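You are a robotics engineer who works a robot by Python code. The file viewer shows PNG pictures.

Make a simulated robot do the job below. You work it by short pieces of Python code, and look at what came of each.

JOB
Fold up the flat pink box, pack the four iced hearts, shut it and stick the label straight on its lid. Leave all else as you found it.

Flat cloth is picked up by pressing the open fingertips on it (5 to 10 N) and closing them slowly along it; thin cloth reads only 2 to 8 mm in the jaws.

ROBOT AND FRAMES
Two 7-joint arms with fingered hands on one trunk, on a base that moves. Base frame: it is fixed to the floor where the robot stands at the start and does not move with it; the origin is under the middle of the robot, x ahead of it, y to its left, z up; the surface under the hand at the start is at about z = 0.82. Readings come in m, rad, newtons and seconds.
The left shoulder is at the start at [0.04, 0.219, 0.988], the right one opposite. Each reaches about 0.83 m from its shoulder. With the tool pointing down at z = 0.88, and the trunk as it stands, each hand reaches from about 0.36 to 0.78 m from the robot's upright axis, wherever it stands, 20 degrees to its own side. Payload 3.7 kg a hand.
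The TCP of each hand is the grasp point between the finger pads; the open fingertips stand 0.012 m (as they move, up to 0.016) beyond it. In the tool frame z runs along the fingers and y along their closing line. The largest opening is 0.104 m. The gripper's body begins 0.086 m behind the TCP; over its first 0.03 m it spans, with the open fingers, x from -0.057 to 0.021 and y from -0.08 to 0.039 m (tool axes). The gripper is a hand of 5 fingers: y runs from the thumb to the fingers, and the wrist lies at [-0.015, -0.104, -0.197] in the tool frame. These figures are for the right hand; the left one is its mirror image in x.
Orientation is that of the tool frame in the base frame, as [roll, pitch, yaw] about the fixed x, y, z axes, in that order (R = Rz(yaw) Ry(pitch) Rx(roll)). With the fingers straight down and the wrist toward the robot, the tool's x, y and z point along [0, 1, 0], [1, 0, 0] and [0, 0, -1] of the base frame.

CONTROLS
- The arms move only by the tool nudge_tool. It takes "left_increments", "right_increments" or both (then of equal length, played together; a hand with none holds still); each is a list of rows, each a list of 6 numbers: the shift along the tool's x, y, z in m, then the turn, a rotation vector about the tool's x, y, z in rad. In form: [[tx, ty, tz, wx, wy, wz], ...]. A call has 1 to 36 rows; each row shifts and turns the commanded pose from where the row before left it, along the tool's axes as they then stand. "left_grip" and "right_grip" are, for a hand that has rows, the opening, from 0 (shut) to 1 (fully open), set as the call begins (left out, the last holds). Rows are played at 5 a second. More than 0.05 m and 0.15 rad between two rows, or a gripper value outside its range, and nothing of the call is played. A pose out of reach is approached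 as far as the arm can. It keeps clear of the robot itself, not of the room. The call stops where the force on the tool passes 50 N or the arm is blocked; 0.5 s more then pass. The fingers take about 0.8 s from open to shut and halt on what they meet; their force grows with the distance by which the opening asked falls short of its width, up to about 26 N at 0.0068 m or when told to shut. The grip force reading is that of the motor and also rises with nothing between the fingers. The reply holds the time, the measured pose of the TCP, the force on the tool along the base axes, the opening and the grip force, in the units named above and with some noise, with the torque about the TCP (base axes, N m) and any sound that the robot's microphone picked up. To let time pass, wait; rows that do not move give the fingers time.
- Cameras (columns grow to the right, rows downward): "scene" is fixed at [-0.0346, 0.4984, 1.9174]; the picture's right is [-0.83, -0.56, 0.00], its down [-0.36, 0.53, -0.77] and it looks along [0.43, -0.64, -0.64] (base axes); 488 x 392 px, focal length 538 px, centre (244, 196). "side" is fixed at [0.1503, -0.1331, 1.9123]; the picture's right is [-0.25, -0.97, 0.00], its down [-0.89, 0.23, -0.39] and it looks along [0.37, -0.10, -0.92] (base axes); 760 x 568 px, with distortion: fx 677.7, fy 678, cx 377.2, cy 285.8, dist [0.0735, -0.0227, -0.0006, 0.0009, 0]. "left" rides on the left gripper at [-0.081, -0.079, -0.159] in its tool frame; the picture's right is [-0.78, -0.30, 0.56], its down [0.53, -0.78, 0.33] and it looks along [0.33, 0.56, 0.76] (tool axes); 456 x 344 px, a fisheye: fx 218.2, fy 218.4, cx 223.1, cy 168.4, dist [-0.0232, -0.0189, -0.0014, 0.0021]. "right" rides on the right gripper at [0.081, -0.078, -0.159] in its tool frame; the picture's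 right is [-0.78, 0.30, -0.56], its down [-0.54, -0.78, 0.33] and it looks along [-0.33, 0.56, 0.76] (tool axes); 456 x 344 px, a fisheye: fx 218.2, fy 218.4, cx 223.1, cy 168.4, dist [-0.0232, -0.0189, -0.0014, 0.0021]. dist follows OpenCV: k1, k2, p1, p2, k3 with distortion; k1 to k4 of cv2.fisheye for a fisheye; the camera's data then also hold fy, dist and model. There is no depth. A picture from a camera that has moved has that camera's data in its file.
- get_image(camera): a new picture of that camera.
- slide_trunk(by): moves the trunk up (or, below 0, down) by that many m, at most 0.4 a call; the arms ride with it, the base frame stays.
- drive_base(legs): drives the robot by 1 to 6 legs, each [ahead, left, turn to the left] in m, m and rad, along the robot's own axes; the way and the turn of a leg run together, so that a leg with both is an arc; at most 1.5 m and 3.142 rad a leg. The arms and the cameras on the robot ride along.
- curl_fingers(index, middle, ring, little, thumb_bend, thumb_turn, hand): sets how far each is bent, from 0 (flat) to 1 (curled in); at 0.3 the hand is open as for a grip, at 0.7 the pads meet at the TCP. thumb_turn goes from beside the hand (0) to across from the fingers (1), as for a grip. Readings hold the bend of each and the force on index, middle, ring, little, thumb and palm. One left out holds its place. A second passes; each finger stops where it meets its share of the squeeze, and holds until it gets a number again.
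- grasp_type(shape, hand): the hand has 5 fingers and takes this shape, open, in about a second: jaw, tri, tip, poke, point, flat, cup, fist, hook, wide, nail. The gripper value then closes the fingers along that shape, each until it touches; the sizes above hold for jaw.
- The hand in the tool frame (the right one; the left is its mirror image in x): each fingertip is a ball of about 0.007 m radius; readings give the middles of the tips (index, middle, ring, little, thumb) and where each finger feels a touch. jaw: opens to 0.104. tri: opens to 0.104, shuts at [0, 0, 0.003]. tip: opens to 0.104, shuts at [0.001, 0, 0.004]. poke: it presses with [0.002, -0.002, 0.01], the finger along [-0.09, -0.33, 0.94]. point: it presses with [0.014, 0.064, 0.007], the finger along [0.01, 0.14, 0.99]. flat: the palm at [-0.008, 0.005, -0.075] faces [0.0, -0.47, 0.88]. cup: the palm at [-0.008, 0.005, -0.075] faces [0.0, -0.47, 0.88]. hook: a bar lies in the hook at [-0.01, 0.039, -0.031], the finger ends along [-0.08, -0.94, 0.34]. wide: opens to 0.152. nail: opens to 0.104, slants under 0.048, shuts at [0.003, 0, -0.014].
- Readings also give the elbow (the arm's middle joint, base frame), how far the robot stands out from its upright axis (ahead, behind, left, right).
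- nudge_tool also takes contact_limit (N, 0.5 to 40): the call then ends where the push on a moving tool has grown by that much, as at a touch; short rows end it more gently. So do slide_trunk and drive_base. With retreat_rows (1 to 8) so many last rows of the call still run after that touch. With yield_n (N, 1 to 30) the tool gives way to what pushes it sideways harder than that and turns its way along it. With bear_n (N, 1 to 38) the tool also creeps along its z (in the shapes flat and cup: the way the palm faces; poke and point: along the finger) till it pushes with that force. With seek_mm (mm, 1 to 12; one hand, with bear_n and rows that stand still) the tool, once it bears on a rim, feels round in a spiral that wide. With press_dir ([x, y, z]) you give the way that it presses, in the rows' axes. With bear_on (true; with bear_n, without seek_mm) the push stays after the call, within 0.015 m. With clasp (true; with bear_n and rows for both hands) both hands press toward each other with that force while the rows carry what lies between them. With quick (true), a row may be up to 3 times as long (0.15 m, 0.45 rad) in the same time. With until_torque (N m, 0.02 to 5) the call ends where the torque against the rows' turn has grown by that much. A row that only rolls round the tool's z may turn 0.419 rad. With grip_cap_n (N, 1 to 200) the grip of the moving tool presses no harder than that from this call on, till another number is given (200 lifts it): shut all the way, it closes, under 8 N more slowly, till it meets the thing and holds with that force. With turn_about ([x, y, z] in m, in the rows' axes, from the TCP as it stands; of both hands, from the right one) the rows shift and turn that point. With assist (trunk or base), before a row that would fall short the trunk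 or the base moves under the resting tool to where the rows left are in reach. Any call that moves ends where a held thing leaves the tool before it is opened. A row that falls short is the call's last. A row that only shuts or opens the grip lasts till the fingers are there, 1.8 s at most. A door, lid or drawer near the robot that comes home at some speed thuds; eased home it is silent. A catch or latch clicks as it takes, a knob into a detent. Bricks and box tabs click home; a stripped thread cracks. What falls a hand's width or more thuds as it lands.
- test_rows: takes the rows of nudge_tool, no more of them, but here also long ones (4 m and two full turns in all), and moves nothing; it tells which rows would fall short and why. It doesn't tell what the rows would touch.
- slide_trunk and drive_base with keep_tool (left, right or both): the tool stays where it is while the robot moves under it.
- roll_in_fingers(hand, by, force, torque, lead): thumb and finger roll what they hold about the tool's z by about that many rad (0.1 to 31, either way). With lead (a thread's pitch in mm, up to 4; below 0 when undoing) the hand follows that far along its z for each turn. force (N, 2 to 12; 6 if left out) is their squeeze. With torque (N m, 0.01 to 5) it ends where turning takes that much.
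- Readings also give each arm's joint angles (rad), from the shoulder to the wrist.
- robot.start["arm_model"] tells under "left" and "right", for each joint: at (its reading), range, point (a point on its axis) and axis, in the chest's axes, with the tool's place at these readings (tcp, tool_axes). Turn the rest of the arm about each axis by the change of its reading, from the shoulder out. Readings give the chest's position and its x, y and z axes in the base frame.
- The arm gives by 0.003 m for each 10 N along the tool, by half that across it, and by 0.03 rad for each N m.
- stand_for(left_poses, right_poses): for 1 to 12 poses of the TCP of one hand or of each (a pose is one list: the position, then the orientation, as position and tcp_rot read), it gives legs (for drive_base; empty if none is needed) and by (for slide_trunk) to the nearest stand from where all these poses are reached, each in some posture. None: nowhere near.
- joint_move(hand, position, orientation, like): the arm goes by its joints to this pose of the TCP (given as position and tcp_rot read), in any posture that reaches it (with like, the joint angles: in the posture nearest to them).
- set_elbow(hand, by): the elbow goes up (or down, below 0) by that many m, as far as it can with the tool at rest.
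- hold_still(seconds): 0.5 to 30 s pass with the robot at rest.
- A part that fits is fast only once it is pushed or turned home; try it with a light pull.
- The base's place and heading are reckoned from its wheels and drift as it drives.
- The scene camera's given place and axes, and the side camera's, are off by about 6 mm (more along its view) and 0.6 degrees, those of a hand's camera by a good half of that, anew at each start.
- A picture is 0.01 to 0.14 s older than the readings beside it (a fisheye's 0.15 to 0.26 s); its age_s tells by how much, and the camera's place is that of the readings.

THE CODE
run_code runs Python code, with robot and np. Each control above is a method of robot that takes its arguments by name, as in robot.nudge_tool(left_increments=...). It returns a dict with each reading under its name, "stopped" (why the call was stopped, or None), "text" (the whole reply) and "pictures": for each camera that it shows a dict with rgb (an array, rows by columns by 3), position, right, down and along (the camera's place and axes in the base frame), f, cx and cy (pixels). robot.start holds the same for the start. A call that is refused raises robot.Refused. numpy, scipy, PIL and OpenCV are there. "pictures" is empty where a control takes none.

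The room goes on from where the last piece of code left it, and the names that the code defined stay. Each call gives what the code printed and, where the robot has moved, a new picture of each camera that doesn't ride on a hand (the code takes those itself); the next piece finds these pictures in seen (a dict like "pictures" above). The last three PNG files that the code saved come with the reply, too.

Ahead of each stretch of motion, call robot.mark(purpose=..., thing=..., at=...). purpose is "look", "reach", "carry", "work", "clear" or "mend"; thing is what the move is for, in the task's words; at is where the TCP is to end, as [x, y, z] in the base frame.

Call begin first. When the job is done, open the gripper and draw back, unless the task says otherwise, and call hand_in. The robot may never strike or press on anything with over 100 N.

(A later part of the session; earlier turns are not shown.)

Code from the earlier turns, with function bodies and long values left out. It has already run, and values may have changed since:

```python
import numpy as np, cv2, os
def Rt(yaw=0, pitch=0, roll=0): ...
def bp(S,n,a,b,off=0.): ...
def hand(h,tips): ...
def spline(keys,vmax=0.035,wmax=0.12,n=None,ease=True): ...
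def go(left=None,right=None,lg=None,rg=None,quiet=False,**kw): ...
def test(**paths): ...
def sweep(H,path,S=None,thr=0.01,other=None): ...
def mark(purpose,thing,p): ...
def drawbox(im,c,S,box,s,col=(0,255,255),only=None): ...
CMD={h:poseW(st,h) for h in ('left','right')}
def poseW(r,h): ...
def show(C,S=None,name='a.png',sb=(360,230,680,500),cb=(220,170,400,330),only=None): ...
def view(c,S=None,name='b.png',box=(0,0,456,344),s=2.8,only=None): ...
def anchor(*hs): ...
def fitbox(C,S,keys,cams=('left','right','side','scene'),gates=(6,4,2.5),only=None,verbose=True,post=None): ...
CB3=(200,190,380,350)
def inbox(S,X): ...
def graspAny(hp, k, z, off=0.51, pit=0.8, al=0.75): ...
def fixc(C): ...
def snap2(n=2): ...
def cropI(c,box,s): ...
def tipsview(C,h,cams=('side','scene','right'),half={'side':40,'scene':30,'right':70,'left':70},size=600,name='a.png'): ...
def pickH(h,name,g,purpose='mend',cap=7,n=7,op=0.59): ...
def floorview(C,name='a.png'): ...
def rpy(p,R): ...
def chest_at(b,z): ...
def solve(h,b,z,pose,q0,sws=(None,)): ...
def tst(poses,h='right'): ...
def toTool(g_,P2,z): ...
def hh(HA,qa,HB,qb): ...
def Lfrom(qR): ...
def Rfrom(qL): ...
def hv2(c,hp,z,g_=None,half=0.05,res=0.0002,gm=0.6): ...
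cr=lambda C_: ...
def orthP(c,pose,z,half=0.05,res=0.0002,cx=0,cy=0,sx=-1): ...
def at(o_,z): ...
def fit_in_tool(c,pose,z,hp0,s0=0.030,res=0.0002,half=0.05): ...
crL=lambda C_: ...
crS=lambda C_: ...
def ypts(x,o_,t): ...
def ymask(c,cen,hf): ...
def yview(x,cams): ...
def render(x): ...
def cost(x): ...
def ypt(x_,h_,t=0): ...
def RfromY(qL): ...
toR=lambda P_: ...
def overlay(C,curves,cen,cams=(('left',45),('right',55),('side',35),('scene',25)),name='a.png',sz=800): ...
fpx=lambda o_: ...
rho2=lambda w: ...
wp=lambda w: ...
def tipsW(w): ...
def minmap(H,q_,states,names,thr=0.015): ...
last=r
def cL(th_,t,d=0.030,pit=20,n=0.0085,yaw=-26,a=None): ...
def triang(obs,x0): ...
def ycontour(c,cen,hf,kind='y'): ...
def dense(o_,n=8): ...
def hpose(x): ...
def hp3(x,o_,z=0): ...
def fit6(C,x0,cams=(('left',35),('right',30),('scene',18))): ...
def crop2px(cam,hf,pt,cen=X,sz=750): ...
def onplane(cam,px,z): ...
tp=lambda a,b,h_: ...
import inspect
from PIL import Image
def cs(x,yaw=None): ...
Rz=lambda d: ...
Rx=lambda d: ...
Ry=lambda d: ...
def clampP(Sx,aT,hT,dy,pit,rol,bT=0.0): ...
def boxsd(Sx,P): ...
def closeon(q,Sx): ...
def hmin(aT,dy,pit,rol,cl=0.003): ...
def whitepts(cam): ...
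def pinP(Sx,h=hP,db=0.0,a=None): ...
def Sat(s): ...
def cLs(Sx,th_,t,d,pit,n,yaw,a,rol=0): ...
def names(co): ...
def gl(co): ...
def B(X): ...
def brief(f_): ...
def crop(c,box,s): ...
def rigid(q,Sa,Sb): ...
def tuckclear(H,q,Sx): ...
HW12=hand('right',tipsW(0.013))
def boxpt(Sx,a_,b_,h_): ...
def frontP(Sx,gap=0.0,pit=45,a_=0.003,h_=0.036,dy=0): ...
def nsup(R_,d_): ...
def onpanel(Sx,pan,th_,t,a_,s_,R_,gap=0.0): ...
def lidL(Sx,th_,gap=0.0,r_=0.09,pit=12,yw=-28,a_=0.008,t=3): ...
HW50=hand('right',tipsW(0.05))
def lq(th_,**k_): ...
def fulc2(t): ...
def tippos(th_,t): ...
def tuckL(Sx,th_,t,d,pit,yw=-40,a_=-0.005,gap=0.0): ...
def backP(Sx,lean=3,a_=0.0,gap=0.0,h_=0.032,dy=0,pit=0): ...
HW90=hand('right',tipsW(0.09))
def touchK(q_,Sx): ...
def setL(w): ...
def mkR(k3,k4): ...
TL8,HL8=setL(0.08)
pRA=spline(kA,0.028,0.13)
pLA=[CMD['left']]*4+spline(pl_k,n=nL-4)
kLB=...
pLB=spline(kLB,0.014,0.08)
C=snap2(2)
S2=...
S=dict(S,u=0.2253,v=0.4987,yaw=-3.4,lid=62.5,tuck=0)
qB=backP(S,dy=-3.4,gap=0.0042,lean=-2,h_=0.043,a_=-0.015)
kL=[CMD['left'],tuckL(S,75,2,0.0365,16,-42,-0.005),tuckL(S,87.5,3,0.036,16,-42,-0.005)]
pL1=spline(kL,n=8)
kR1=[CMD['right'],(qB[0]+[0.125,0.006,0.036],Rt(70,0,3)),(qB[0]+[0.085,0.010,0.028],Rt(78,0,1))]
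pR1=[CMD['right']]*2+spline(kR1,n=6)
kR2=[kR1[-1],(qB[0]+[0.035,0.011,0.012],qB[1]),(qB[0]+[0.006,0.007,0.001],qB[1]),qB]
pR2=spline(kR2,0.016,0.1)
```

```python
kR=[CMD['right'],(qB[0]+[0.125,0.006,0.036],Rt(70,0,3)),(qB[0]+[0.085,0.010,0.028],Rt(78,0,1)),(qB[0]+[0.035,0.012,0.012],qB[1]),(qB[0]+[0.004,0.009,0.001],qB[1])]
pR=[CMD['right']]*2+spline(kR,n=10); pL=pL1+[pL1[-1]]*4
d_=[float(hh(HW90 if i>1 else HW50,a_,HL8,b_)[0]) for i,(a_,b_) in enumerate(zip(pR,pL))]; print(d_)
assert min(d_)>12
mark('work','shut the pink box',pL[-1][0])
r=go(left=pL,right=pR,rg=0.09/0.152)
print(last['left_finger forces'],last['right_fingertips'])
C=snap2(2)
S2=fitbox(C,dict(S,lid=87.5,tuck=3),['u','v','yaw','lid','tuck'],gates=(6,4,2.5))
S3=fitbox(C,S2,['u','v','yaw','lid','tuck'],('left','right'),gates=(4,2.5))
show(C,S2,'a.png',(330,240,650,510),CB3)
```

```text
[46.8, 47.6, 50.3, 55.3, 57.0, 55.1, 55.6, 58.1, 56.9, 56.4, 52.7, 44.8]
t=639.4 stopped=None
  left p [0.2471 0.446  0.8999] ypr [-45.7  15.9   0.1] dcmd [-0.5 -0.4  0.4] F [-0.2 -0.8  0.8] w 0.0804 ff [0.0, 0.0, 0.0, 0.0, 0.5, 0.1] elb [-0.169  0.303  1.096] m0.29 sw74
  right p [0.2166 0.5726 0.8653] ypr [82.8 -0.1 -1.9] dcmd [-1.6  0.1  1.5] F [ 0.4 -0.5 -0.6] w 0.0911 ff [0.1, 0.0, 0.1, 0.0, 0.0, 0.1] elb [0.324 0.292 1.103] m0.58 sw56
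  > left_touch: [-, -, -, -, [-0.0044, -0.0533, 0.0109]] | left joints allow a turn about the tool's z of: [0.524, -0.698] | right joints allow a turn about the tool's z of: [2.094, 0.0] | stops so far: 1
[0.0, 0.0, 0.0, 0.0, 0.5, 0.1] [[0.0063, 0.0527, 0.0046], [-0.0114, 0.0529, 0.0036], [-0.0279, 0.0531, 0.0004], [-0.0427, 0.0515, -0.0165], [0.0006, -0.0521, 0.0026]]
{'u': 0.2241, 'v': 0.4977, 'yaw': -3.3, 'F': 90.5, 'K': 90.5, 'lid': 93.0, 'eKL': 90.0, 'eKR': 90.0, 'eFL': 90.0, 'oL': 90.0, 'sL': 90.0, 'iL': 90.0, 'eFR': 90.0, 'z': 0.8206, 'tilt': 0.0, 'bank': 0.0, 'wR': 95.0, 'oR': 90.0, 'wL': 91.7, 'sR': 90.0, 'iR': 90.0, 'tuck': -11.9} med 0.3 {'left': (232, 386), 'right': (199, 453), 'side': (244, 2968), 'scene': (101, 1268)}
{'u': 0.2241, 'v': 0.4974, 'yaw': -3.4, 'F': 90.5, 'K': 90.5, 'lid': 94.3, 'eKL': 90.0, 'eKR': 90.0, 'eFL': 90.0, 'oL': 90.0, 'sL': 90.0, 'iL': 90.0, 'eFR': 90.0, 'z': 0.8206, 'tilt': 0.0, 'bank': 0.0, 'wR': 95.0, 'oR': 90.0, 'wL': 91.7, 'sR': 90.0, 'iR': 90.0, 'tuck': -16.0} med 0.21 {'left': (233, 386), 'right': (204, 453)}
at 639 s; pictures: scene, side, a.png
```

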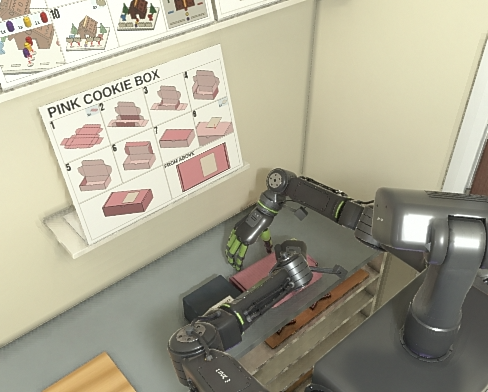

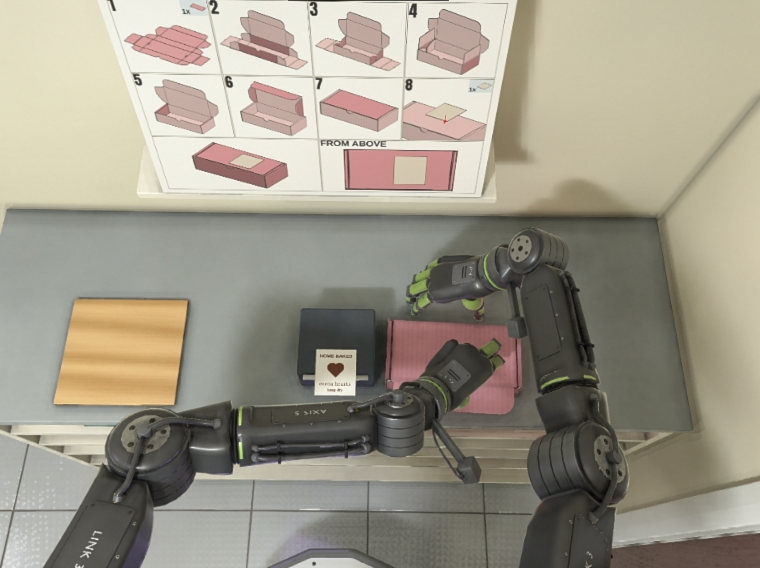

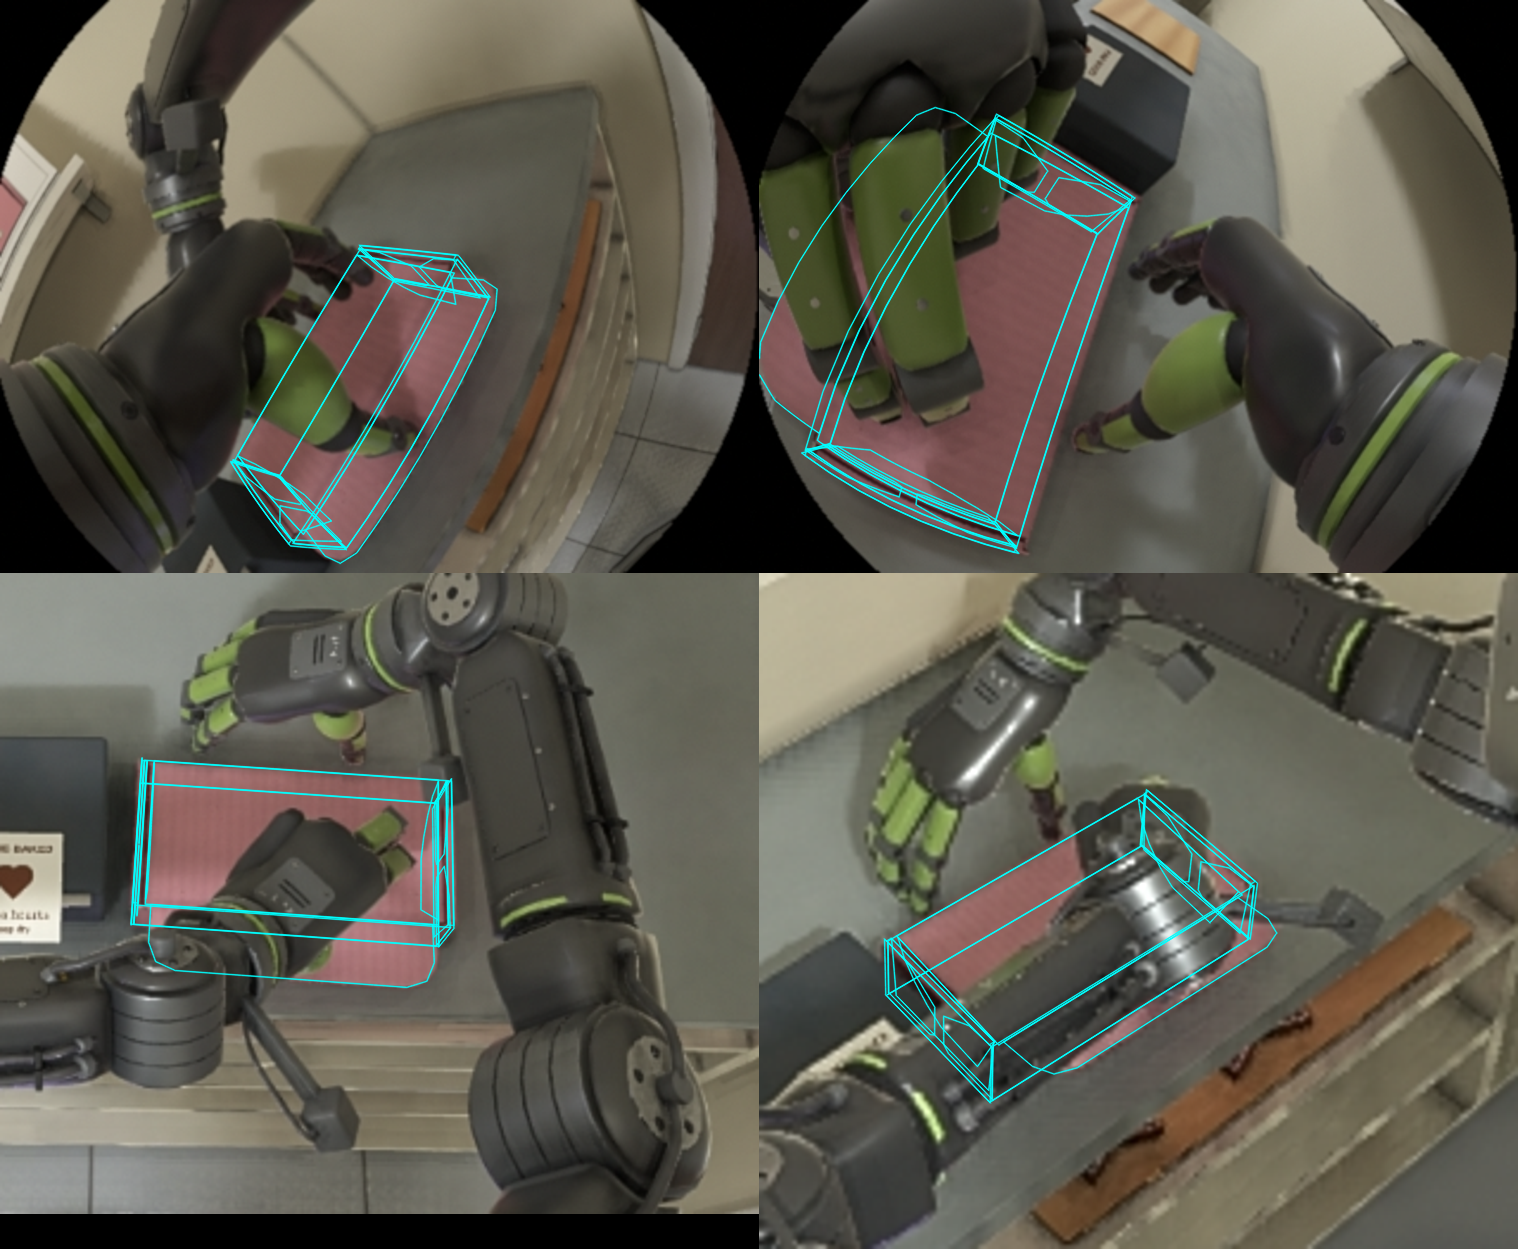

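```python
S=dict(S,lid=87,tuck=3)
Sa=fitbox(C,S,['u','v','yaw'],('right',),gates=(6,4,2.5)); Sb=fitbox(C,S,['u','v','yaw'],('left',),gates=(6,4,2.5)); Sc=fitbox(C,S,['u','v','yaw'],gates=(6,4,2.5))
view(C['right'],Sa,(100,60,330,344),4,'a.png') if False else None
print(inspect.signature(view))
im_=crop(C['right'],(100,60,330,344),4); drawbox(im_,C['right'],Sa,(100,60,330,344),4,only=('lid','K','sR','sL'))
im2=crop(C['left'],(120,130,330,344),5); drawbox(im2,C['left'],Sb,(120,130,330,344),5,only=('lid','tuck','sR','sL'))
Image.fromarray(im_).save('a.png'); Image.fromarray(im2).save('b.png')
HW90=hand('right',np.array(last['right_fingertips']))
for Sx in (Sa,Sb,Sc): print(touchK(poseW(last,'right'),Sx))
```

```text
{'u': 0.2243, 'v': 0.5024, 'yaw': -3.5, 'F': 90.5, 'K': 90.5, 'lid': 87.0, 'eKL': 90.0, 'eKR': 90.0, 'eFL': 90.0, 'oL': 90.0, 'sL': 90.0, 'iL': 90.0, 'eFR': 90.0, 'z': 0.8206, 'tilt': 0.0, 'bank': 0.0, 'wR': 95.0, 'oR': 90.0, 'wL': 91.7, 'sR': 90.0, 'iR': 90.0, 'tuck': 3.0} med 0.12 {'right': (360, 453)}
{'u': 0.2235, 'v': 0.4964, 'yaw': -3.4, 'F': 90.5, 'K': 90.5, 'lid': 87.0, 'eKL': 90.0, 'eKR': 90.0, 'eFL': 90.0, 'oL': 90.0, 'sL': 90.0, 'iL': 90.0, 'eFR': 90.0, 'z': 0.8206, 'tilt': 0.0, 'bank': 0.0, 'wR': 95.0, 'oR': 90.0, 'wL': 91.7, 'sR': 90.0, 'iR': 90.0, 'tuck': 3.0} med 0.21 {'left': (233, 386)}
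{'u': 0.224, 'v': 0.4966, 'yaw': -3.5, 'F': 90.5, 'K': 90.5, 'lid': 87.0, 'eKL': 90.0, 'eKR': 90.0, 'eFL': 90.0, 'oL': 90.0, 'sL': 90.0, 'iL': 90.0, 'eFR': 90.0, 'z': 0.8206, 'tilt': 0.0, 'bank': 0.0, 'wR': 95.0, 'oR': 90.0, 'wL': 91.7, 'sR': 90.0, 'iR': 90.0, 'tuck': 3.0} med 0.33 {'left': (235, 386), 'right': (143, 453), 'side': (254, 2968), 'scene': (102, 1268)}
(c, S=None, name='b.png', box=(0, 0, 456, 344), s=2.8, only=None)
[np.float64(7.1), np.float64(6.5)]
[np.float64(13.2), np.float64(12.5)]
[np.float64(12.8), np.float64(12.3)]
at 639 s; pictures: a.png, b.png
```

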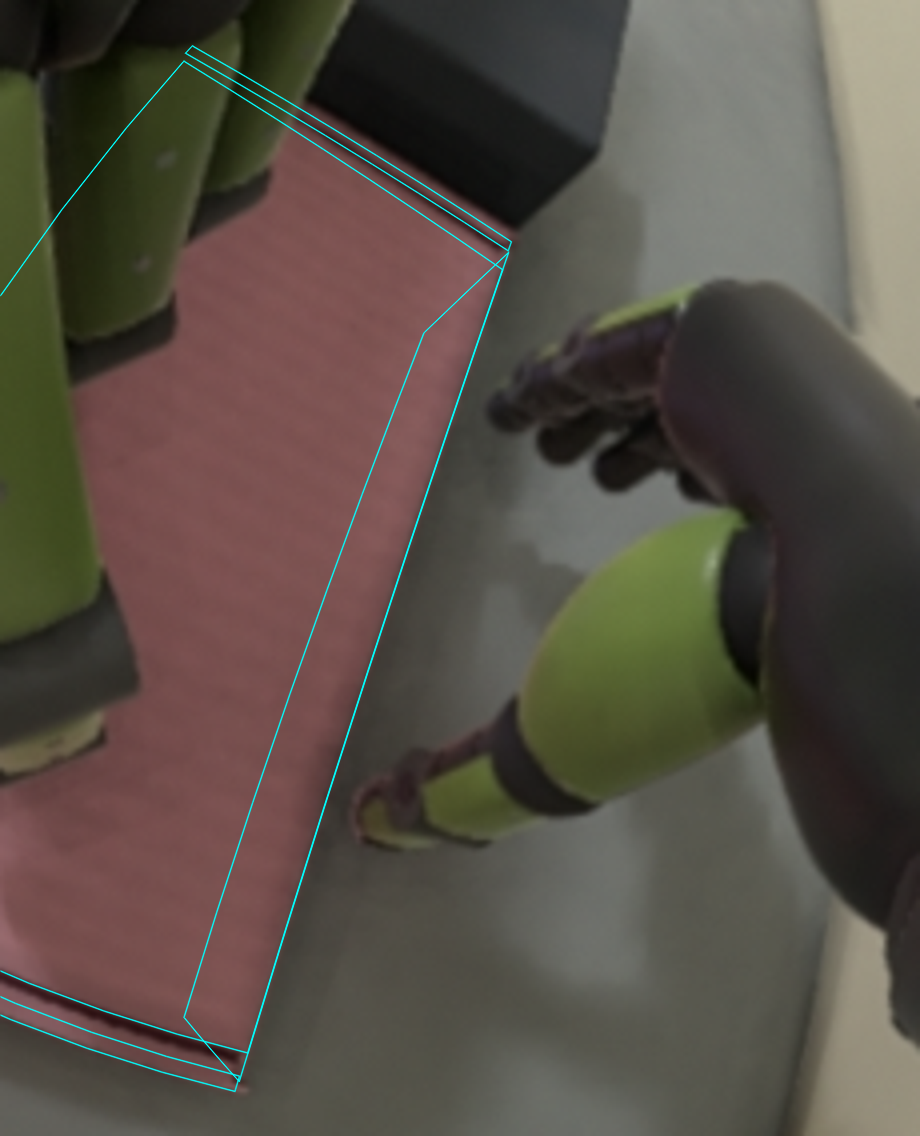

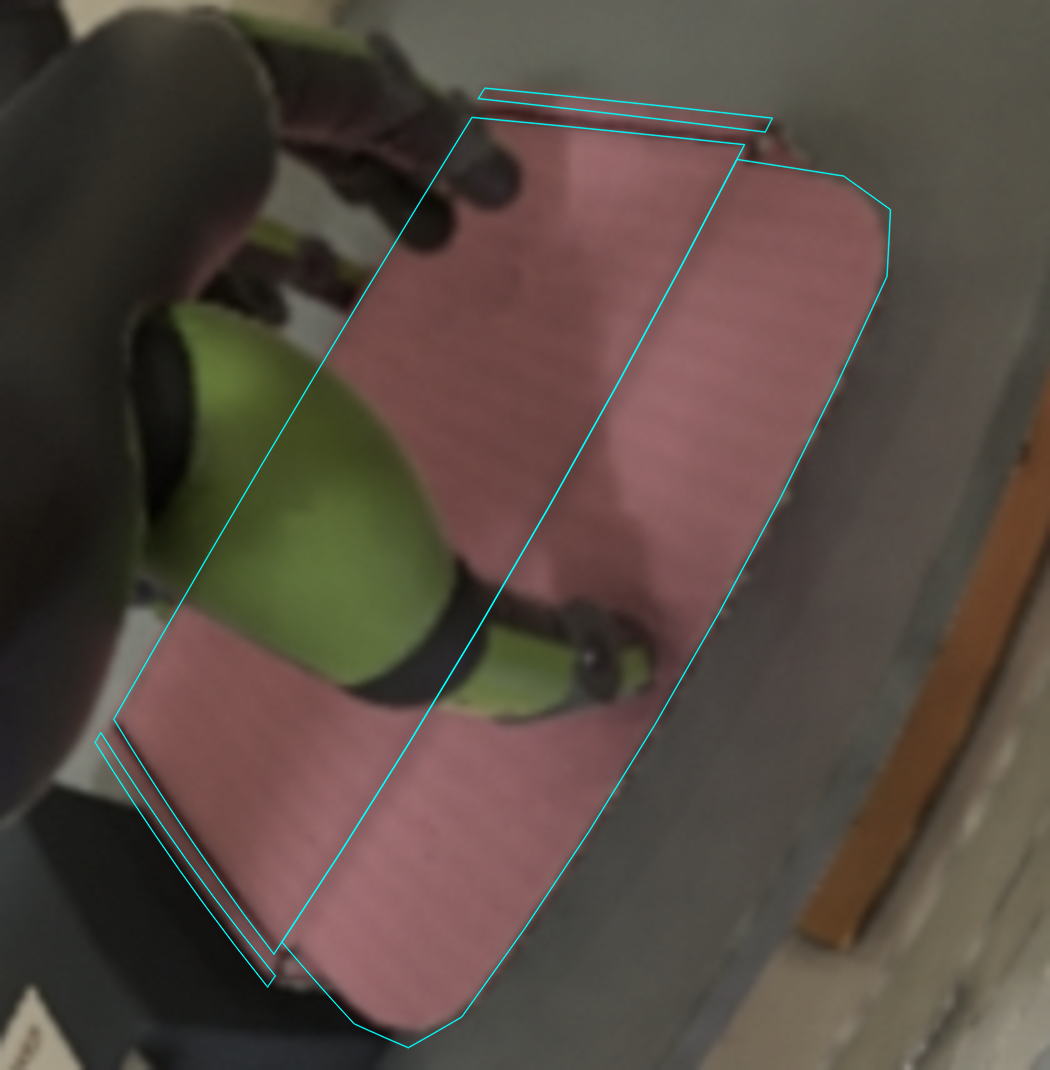

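```python
S=dict(Sb)
NAIL=np.array([[0.004,-0.0051,0.0075],[-0.004,-0.0051,0.0075]])
TLc=np.array(last['left_fingertips']); HLc=hand('left',TLc)
anchor('left','right')
print(inbox(S,CMD['left'][0]+CMD['left'][1]@TLc[4]),inbox(S,(lambda q_:q_[0]+q_[1]@TLc[4])(tuckL(S,87,3,0.036,16,-42))))
bh=bp(S,'base',0,1,0)-bp(S,'base',0,0,0)
qB2=(CMD['right'][0]-bh*0.0066+[0,0,-0.002],CMD['right'][1])
pR=spline([CMD['right'],qB2],n=3)
sq=[(88.7,10,0.036,16),(88.3,22,0.0355,17),(87.6,35,0.035,19),(86.8,46,0.034,20),(85.8,55,0.0335,21)]
kL=[CMD['left']]+[tuckL(S,*x_,yw=-42,a_=-0.005) for x_ in sq]
pL=spline(kL,0.0045,0.05); pL=[CMD['left']]*2+pL
print(len(pL),[float(hh(HW90,qB2,HLc,b_)[0]) for b_ in pL[::3]],test(left=pL,right=pR+[qB2]*(len(pL)-3)))
mark('work','fold the tuck flap of the lid',pL[-1][0])
r=go(left=pL,right=pR,contact_limit=10)
print(last['left_finger forces'],last['right_finger forces'])
C=snap2(2)
S2=fitbox(C,dict(S,lid=85.8,tuck=55),['u','v','yaw','tuck'],('left',),gates=(9,6,4,2.5))
show(C,S2,'a.png',(330,240,650,510),CB3)
im2=crop(C['left'],(120,130,330,344),5); Image.fromarray(im2).save('b.png')
```

```text
[-0.0037 -0.0828  0.0628] [-0.005  -0.0844  0.0627]
test: every row is in reach
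left fingertips at the last pose, as now bent (base frame): [[0.394, -0.395, 0.888], [0.409, -0.386, 0.887], [0.387, -0.315, 0.924], [0.395, -0.307, 0.929], [0.357, -0.313, 0.854]]
right fingertips at the last pose, as now bent (base frame): [[0.508, -0.3, 0.859], [0.524, -0.307, 0.859], [0.54, -0.312, 0.862], [0.554, -0.318, 0.879], [0.475, -0.4, 0.86]]
10 [39.7, 45.6, 53.3, 47.0] None
t=641.9 stopped=None
  left p [0.2447 0.4517 0.8759] ypr [-45.7  20.8   0.1] dcmd [-0.2 -0.8  0.3] F [ 0.3 -2.8  5.3] w 0.0797 ff [0.0, 2.2, 0.0, 0.1, 4.1, 0.0] elb [-0.176  0.292  1.074] m0.32 sw72
  right p [0.2166 0.5671 0.8627] ypr [82.6 -0.1 -1.8] dcmd [ 0.4  1.1 -0.6] F [ 0.9  1.6 -0.7] w 0.0902 ff [1.4, 0.1, 0.0, 0.0, 0.1, 0.0] elb [0.335 0.284 1.101] m0.63 sw59
  > left_touch: [-, [0.013, 0.0486, 0.0121], -, -, [0.0055, -0.0529, 0.01]] | right_touch: [[0.0107, 0.0515, 0.0049], -, -, -, -] | left joints allow a turn about the tool's z of: [0.873, -0.698] | right joints allow a turn about the tool's z of: [3.316, -0.175] | stops so far: 1
[0.0, 2.2, 0.0, 0.1, 4.1, 0.0] [1.4, 0.1, 0.0, 0.0, 0.1, 0.0]
{'u': 0.2272, 'v': 0.496, 'yaw': -3.1, 'F': 90.5, 'K': 90.5, 'lid': 85.8, 'eKL': 90.0, 'eKR': 90.0, 'eFL': 90.0, 'oL': 90.0, 'sL': 90.0, 'iL': 90.0, 'eFR': 90.0, 'z': 0.8206, 'tilt': 0.0, 'bank': 0.0, 'wR': 95.0, 'oR': 90.0, 'wL': 91.7, 'sR': 90.0, 'iR': 90.0, 'tuck': 43.0} med 0.61 {'left': (83, 253)}
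at 642 s; pictures: scene, side, a.png, b.png
```

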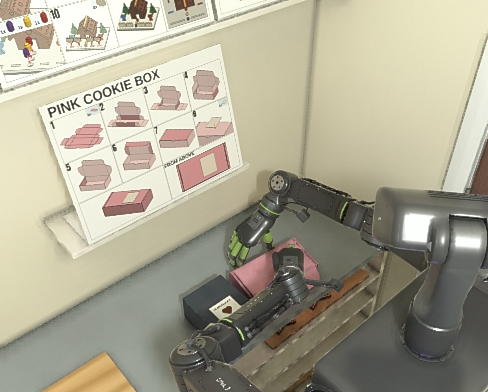

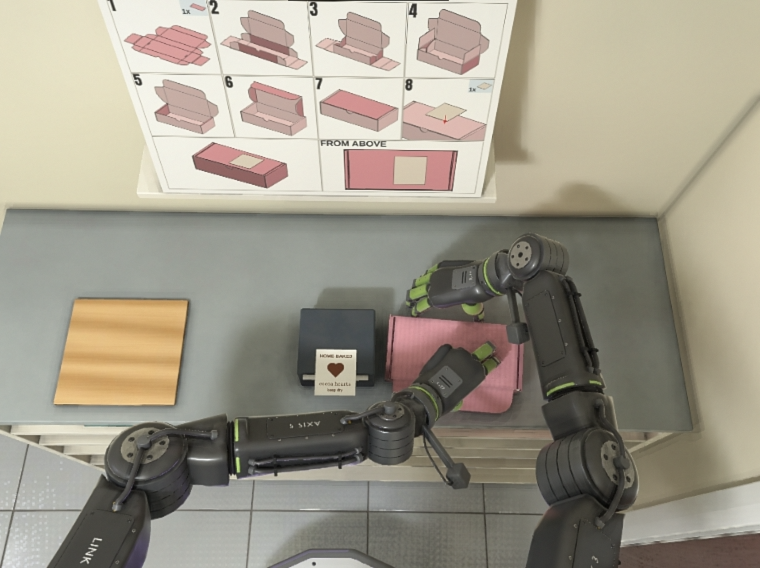

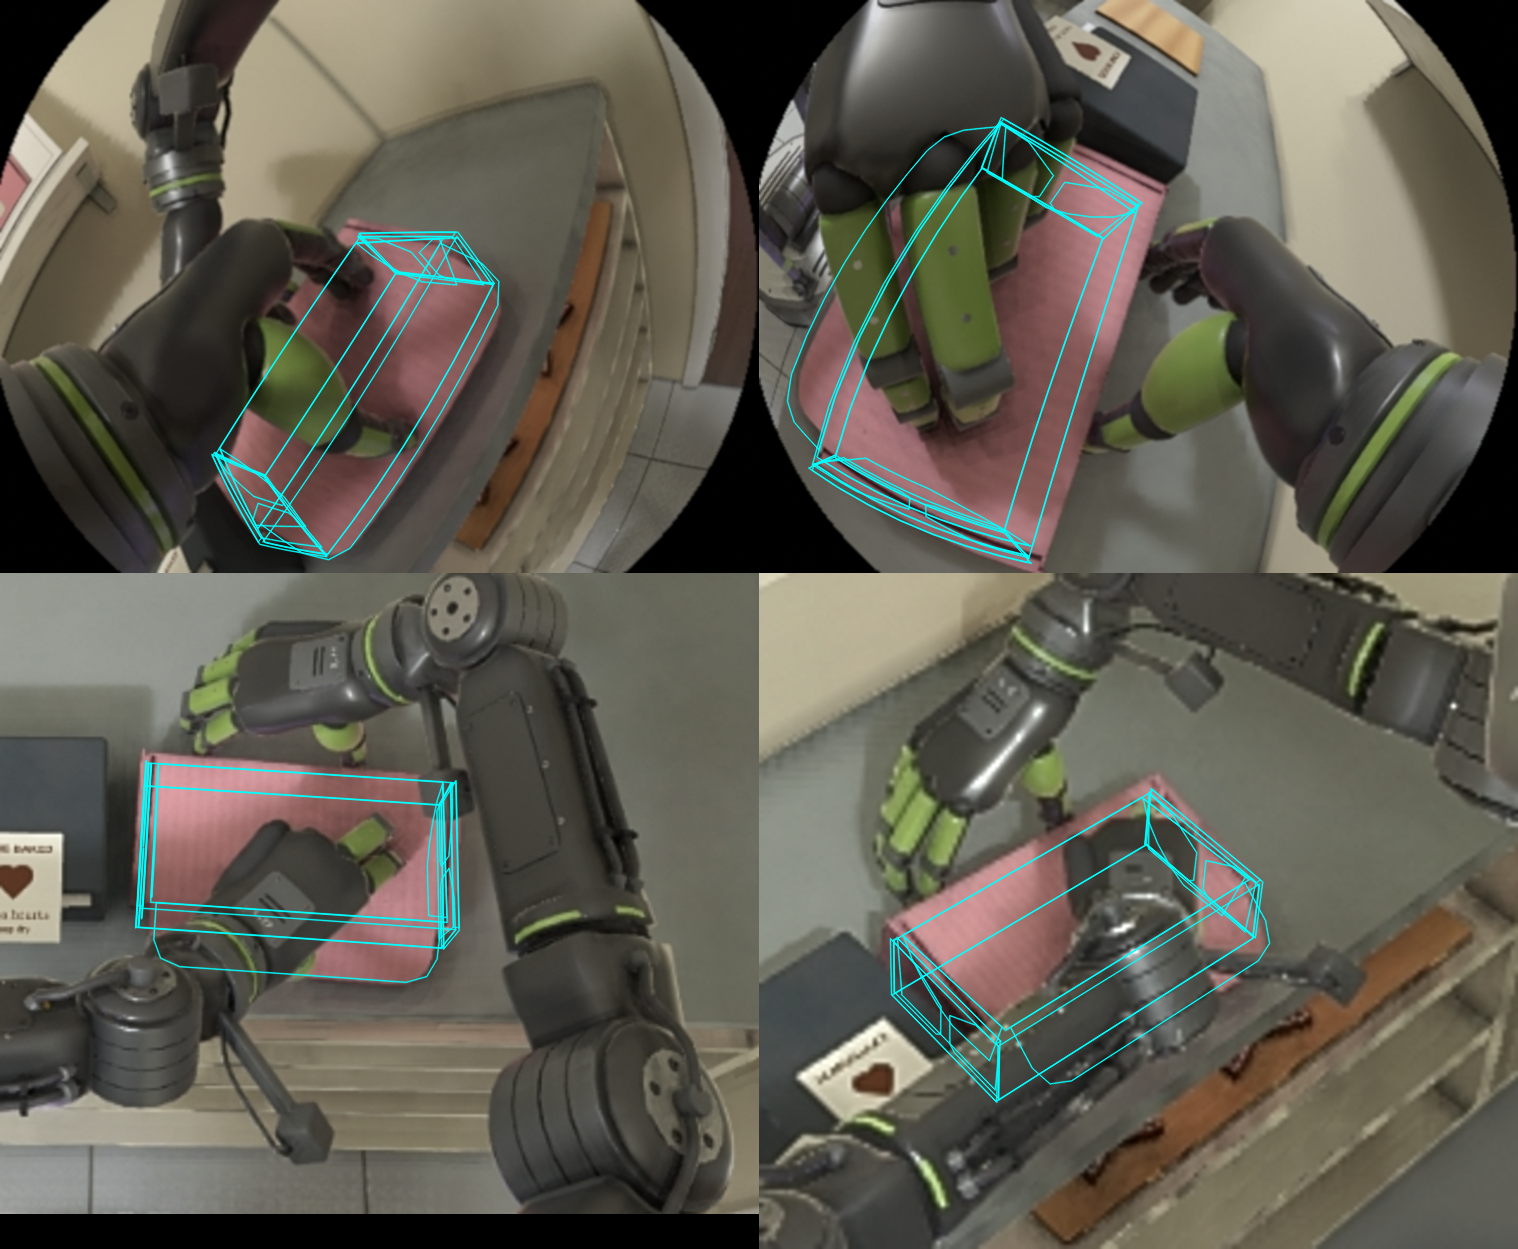

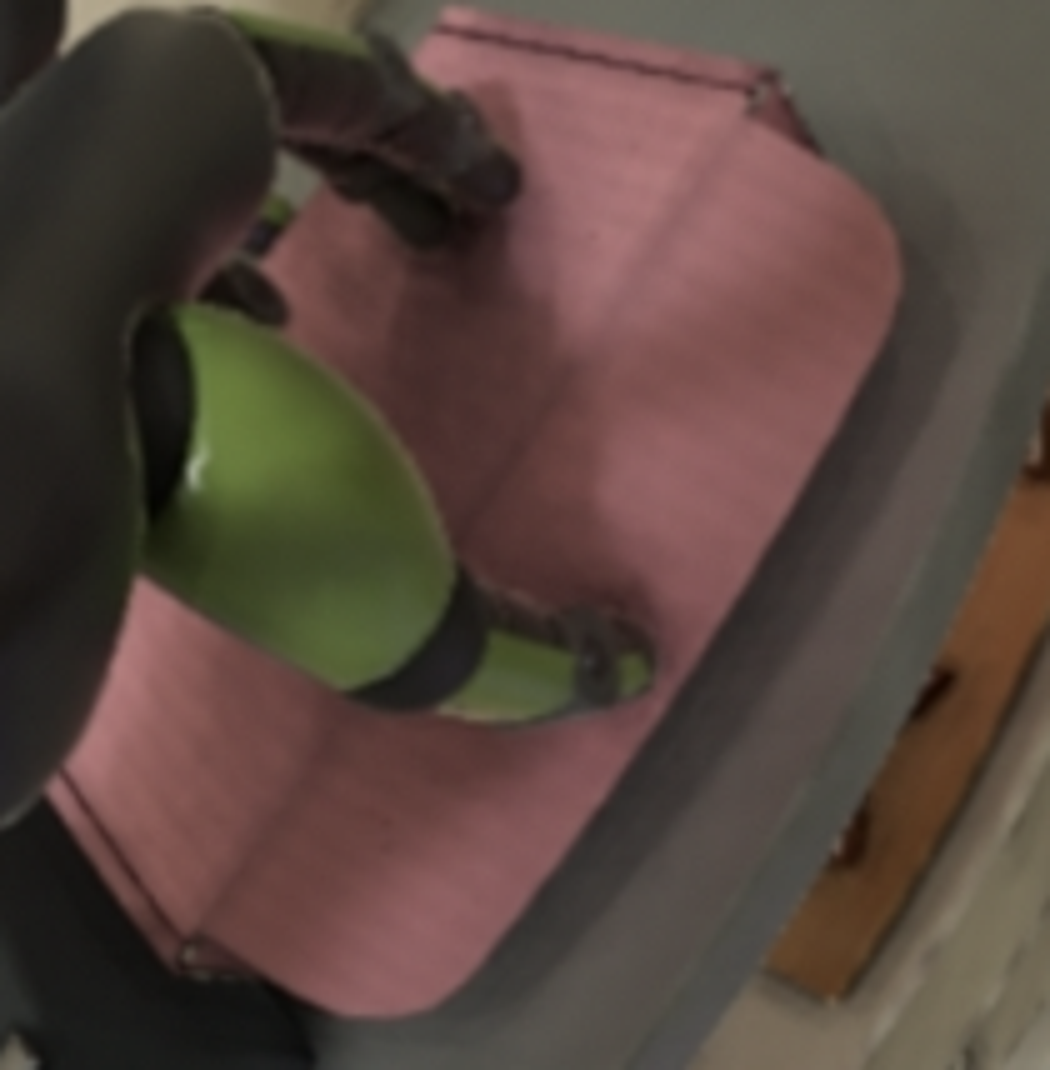

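```python
print(brief(bp)[:1500])
res=[]
for tl in (10,-10):
    S0=dict(S,lid=88,tuck=30,tilt=tl,z=0.8206+0.009,v=S['v']+0.008)
    print(tl,'back-bottom',bp(S0,'base',0,0.0515,0).round(3),'front-bottom',bp(S0,'base',0,-0.0515,0).round(3))
```

```text
boxT + NULL S CALL n BINARY_SUBSCR UNPACK_SEQUENCE R, t R np array + NULL|self a, b off BUILD_LIST CALL @ t + RETURN_VALUE
10 back-bottom [0.227 0.555 0.839] front-bottom [0.22  0.454 0.821]
-10 back-bottom [0.227 0.555 0.821] front-bottom [0.22  0.454 0.839]
at 642 s; pictures: none, as the robot has not moved
```

```python
def ontable(Sx):
    Sx=dict(Sx); Sx['z']=0.8206+0.0515*abs(np.sin(np.radians(Sx['tilt']))); return Sx
best=None
for tl,tk in ((8,30),(12,28),(15,22)):
    for cams in (('left','side','scene'),):
        o_=fitbox(C,ontable(dict(S,lid=88,tuck=tk,tilt=tl,v=S['v']+0.008)),['u','v','yaw','tilt','z','tuck'],cams,gates=(9,6,4,2.5))
St=o_
Sr=fitbox(C,dict(St,v=St['v']+0.005),['u','v','yaw','tilt','z'],('right',),gates=(9,6,4,2.5))
show(C,St,'a.png',(330,240,650,510),CB3)
pl_,Rl_=poseW(last,'left'); pr_,Rr_=poseW(last,'right')
print('left tips',[inbox(St,pl_+Rl_@np.array(t_)).round(4).tolist() for t_ in last['left_fingertips']])
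print('right tips',[inbox(St,pr_+Rr_@np.array(t_)).round(4).tolist() for t_ in last['right_fingertips']])
```

```text
{'u': 0.2281, 'v': 0.5082, 'yaw': -4.2, 'F': 90.5, 'K': 90.5, 'lid': 88.0, 'eKL': 90.0, 'eKR': 90.0, 'eFL': 90.0, 'oL': 90.0, 'sL': 90.0, 'iL': 90.0, 'eFR': 90.0, 'z': 0.828, 'tilt': 13.2, 'bank': 0.0, 'wR': 95.0, 'oR': 90.0, 'wL': 91.7, 'sR': 90.0, 'iR': 90.0, 'tuck': 26.6} med 0.21 {'left': (125, 253), 'side': (215, 2868), 'scene': (118, 1290)}
{'u': 0.2282, 'v': 0.5082, 'yaw': -4.2, 'F': 90.5, 'K': 90.5, 'lid': 88.0, 'eKL': 90.0, 'eKR': 90.0, 'eFL': 90.0, 'oL': 90.0, 'sL': 90.0, 'iL': 90.0, 'eFR': 90.0, 'z': 0.828, 'tilt': 13.2, 'bank': 0.0, 'wR': 95.0, 'oR': 90.0, 'wL': 91.7, 'sR': 90.0, 'iR': 90.0, 'tuck': 26.6} med 0.21 {'left': (125, 253), 'side': (215, 2868), 'scene': (118, 1290)}
{'u': 0.2281, 'v': 0.5082, 'yaw': -4.2, 'F': 90.5, 'K': 90.5, 'lid': 88.0, 'eKL': 90.0, 'eKR': 90.0, 'eFL': 90.0, 'oL': 90.0, 'sL': 90.0, 'iL': 90.0, 'eFR': 90.0, 'z': 0.828, 'tilt': 13.2, 'bank': 0.0, 'wR': 95.0, 'oR': 90.0, 'wL': 91.7, 'sR': 90.0, 'iR': 90.0, 'tuck': 26.6} med 0.21 {'left': (125, 253), 'side': (215, 2868), 'scene': (118, 1290)}
{'u': 0.2258, 'v': 0.5114, 'yaw': -5.1, 'F': 90.5, 'K': 90.5, 'lid': 88.0, 'eKL': 90.0, 'eKR': 90.0, 'eFL': 90.0, 'oL': 90.0, 'sL': 90.0, 'iL': 90.0, 'eFR': 90.0, 'z': 0.8297, 'tilt': 12.9, 'bank': 0.0, 'wR': 95.0, 'oR': 90.0, 'wL': 91.7, 'sR': 90.0, 'iR': 90.0, 'tuck': 26.6} med 0.11 {'right': (418, 487)}
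left tips [[0.0573, -0.0124, 0.0654], [0.0439, -0.0006, 0.0622], [-0.0164, -0.0354, 0.1077], [-0.0259, -0.0283, 0.112], [-0.008, -0.0796, 0.047]]
right tips [[-0.0687, 0.0599, 0.017], [-0.068, 0.0772, 0.0134], [-0.0672, 0.094, 0.0122], [-0.0648, 0.1125, 0.0247], [0.0362, 0.0602, 0.0189]]
at 642 s; pictures: a.png
```

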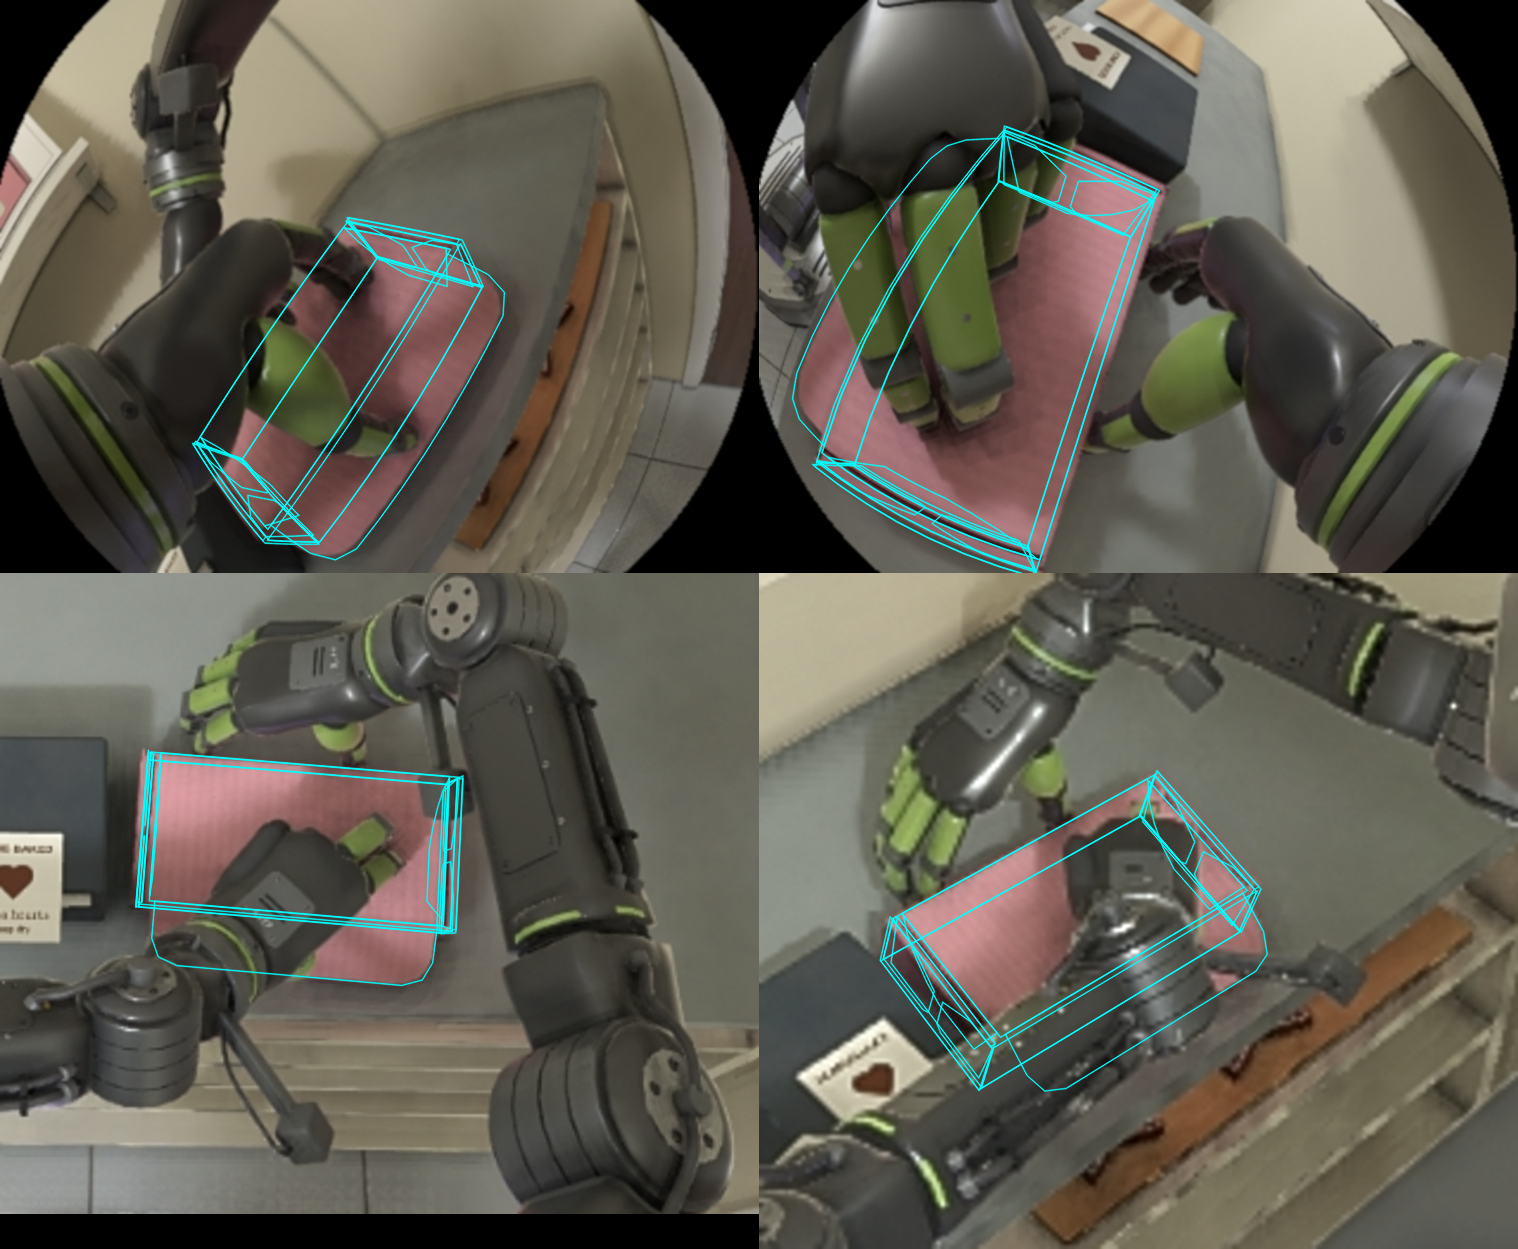

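```python
C=snap2(3)
St=fitbox(C,ontable(St),['u','v','yaw','tilt','tuck'],('left',),gates=(9,6,4,2.5),post=ontable)
St2=fitbox(C,ontable(St),['u','v','yaw','tilt','tuck'],('side','scene'),gates=(9,6,4,2.5),post=ontable)
Sr=fitbox(C,ontable(Sr),['u','v','yaw','tilt'],('right',),gates=(9,6,4,2.5),post=ontable)
im2=crop(C['left'],(100,110,330,344),5); drawbox(im2,C['left'],St,(100,110,330,344),5,only=('lid','tuck','sR','sL','F'))
Image.fromarray(im2).save('b.png')
tl_=[np.array(x_) for x_ in (last['left_touch'][1],last['left_touch'][4])]
for Sx in (St,St2):
    print('front edge',bp(Sx,'base',0,-0.0515,0).round(4),'touch middle',inbox(Sx,pl_+Rl_@tl_[0]).round(4),'thumb',inbox(Sx,pl_+Rl_@tl_[1]).round(4))
print('right touch',inbox(Sr,pr_+Rr_@np.array(last['right_touch'][0])).round(4),bp(Sr,'base',0,-0.0515,0).round(4))
```

```text
{'u': 0.2272, 'v': 0.5004, 'yaw': -4.3, 'F': 90.5, 'K': 90.5, 'lid': 88.0, 'eKL': 90.0, 'eKR': 90.0, 'eFL': 90.0, 'oL': 90.0, 'sL': 90.0, 'iL': 90.0, 'eFR': 90.0, 'z': 0.8321, 'tilt': 12.9, 'bank': 0.0, 'wR': 95.0, 'oR': 90.0, 'wL': 91.7, 'sR': 90.0, 'iR': 90.0, 'tuck': 50.7} med 0.16 {'left': (121, 230)}
{'u': 0.2275, 'v': 0.5063, 'yaw': -4.2, 'F': 90.5, 'K': 90.5, 'lid': 88.0, 'eKL': 90.0, 'eKR': 90.0, 'eFL': 90.0, 'oL': 90.0, 'sL': 90.0, 'iL': 90.0, 'eFR': 90.0, 'z': 0.8321, 'tilt': 13.0, 'bank': 0.0, 'wR': 95.0, 'oR': 90.0, 'wL': 91.7, 'sR': 90.0, 'iR': 90.0, 'tuck': 28.5} med 0.21 {'side': (216, 2885), 'scene': (121, 1309)}
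{'u': 0.2242, 'v': 0.5117, 'yaw': -5.0, 'F': 90.5, 'K': 90.5, 'lid': 88.0, 'eKL': 90.0, 'eKR': 90.0, 'eFL': 90.0, 'oL': 90.0, 'sL': 90.0, 'iL': 90.0, 'eFR': 90.0, 'z': 0.8349, 'tilt': 16.1, 'bank': 0.0, 'wR': 95.0, 'oR': 90.0, 'wL': 91.7, 'sR': 90.0, 'iR': 90.0, 'tuck': 26.6} med 0.22 {'right': (401, 465)}
front edge [0.2234 0.4503 0.8206] touch middle [0.0442 0.0098 0.0488] thumb [-0.0134 -0.0726  0.0327]
front edge [0.2238 0.4563 0.8205] touch middle [0.0443 0.004  0.0501] thumb [-0.0134 -0.0783  0.0341]
right touch [-0.0643  0.0505  0.0095] [0.2199 0.4624 0.8206]
at 642 s; pictures: b.png
```

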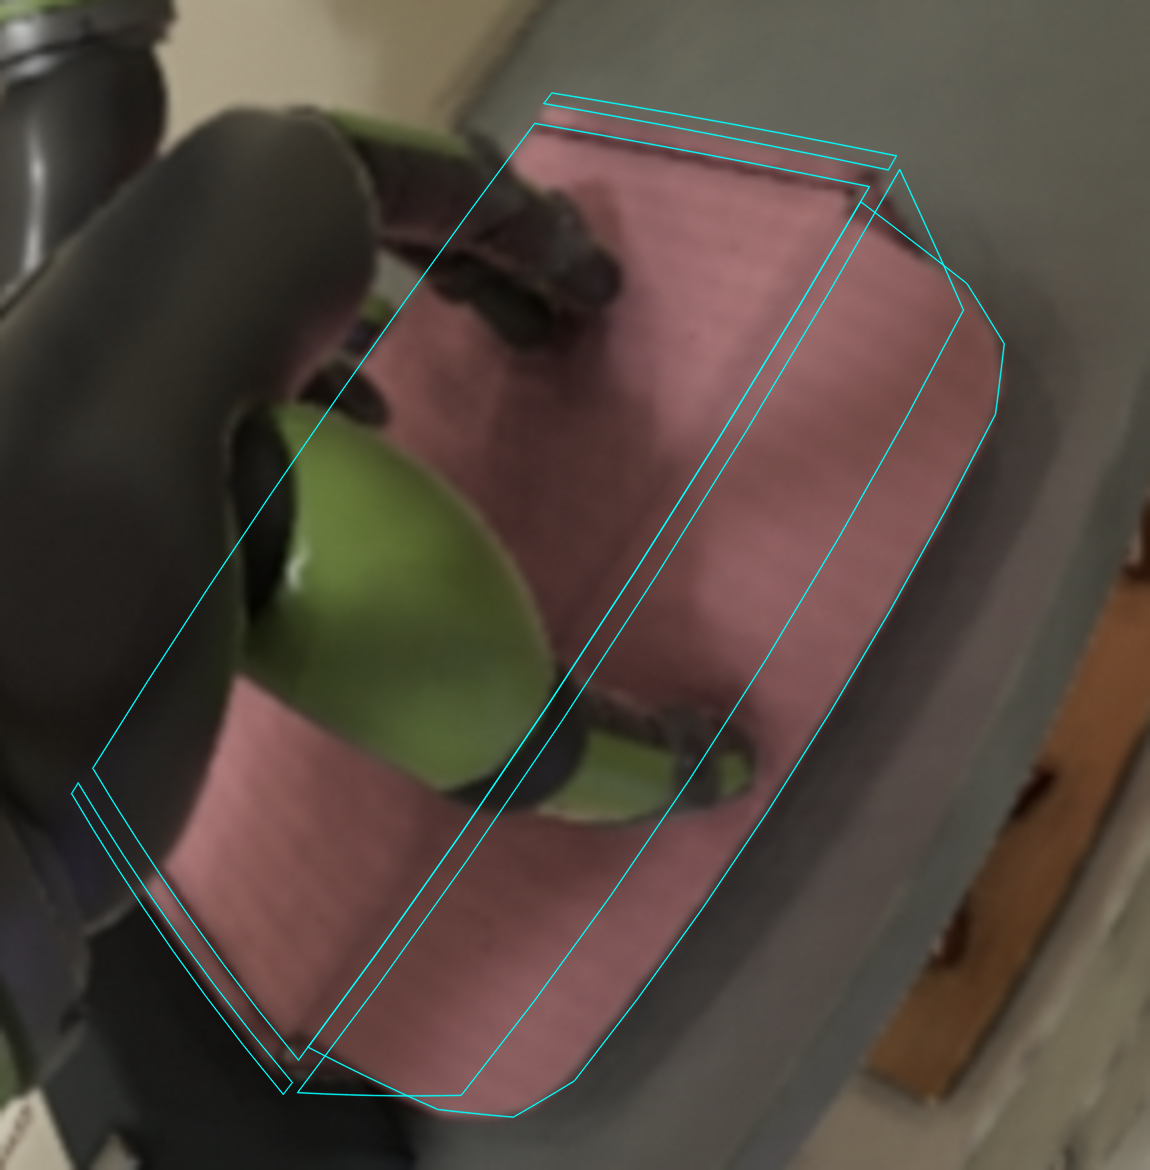

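```python
St=fitbox(C,ontable(dict(St2,tuck=33)),['u','v','yaw','tilt','tuck'],('left',),gates=(3,2),post=ontable)
ims=[]
for Sx in (dict(St2,tuck=33),St):
    im2=crop(C['left'],(100,110,330,344),4); drawbox(im2,C['left'],Sx,(100,110,330,344),4,only=('lid','tuck','sR','sL')); ims.append(im2)
Image.fromarray(np.hstack(ims)).save('b.png')
```

```text
{'u': 0.2273, 'v': 0.5035, 'yaw': -3.6, 'F': 90.5, 'K': 90.5, 'lid': 88.0, 'eKL': 90.0, 'eKR': 90.0, 'eFL': 90.0, 'oL': 90.0, 'sL': 90.0, 'iL': 90.0, 'eFR': 90.0, 'z': 0.833, 'tilt': 13.9, 'bank': 0.0, 'wR': 95.0, 'oR': 90.0, 'wL': 91.7, 'sR': 90.0, 'iR': 90.0, 'tuck': 45.7} med 0.15 {'left': (106, 230)}
at 642 s; pictures: b.png
```

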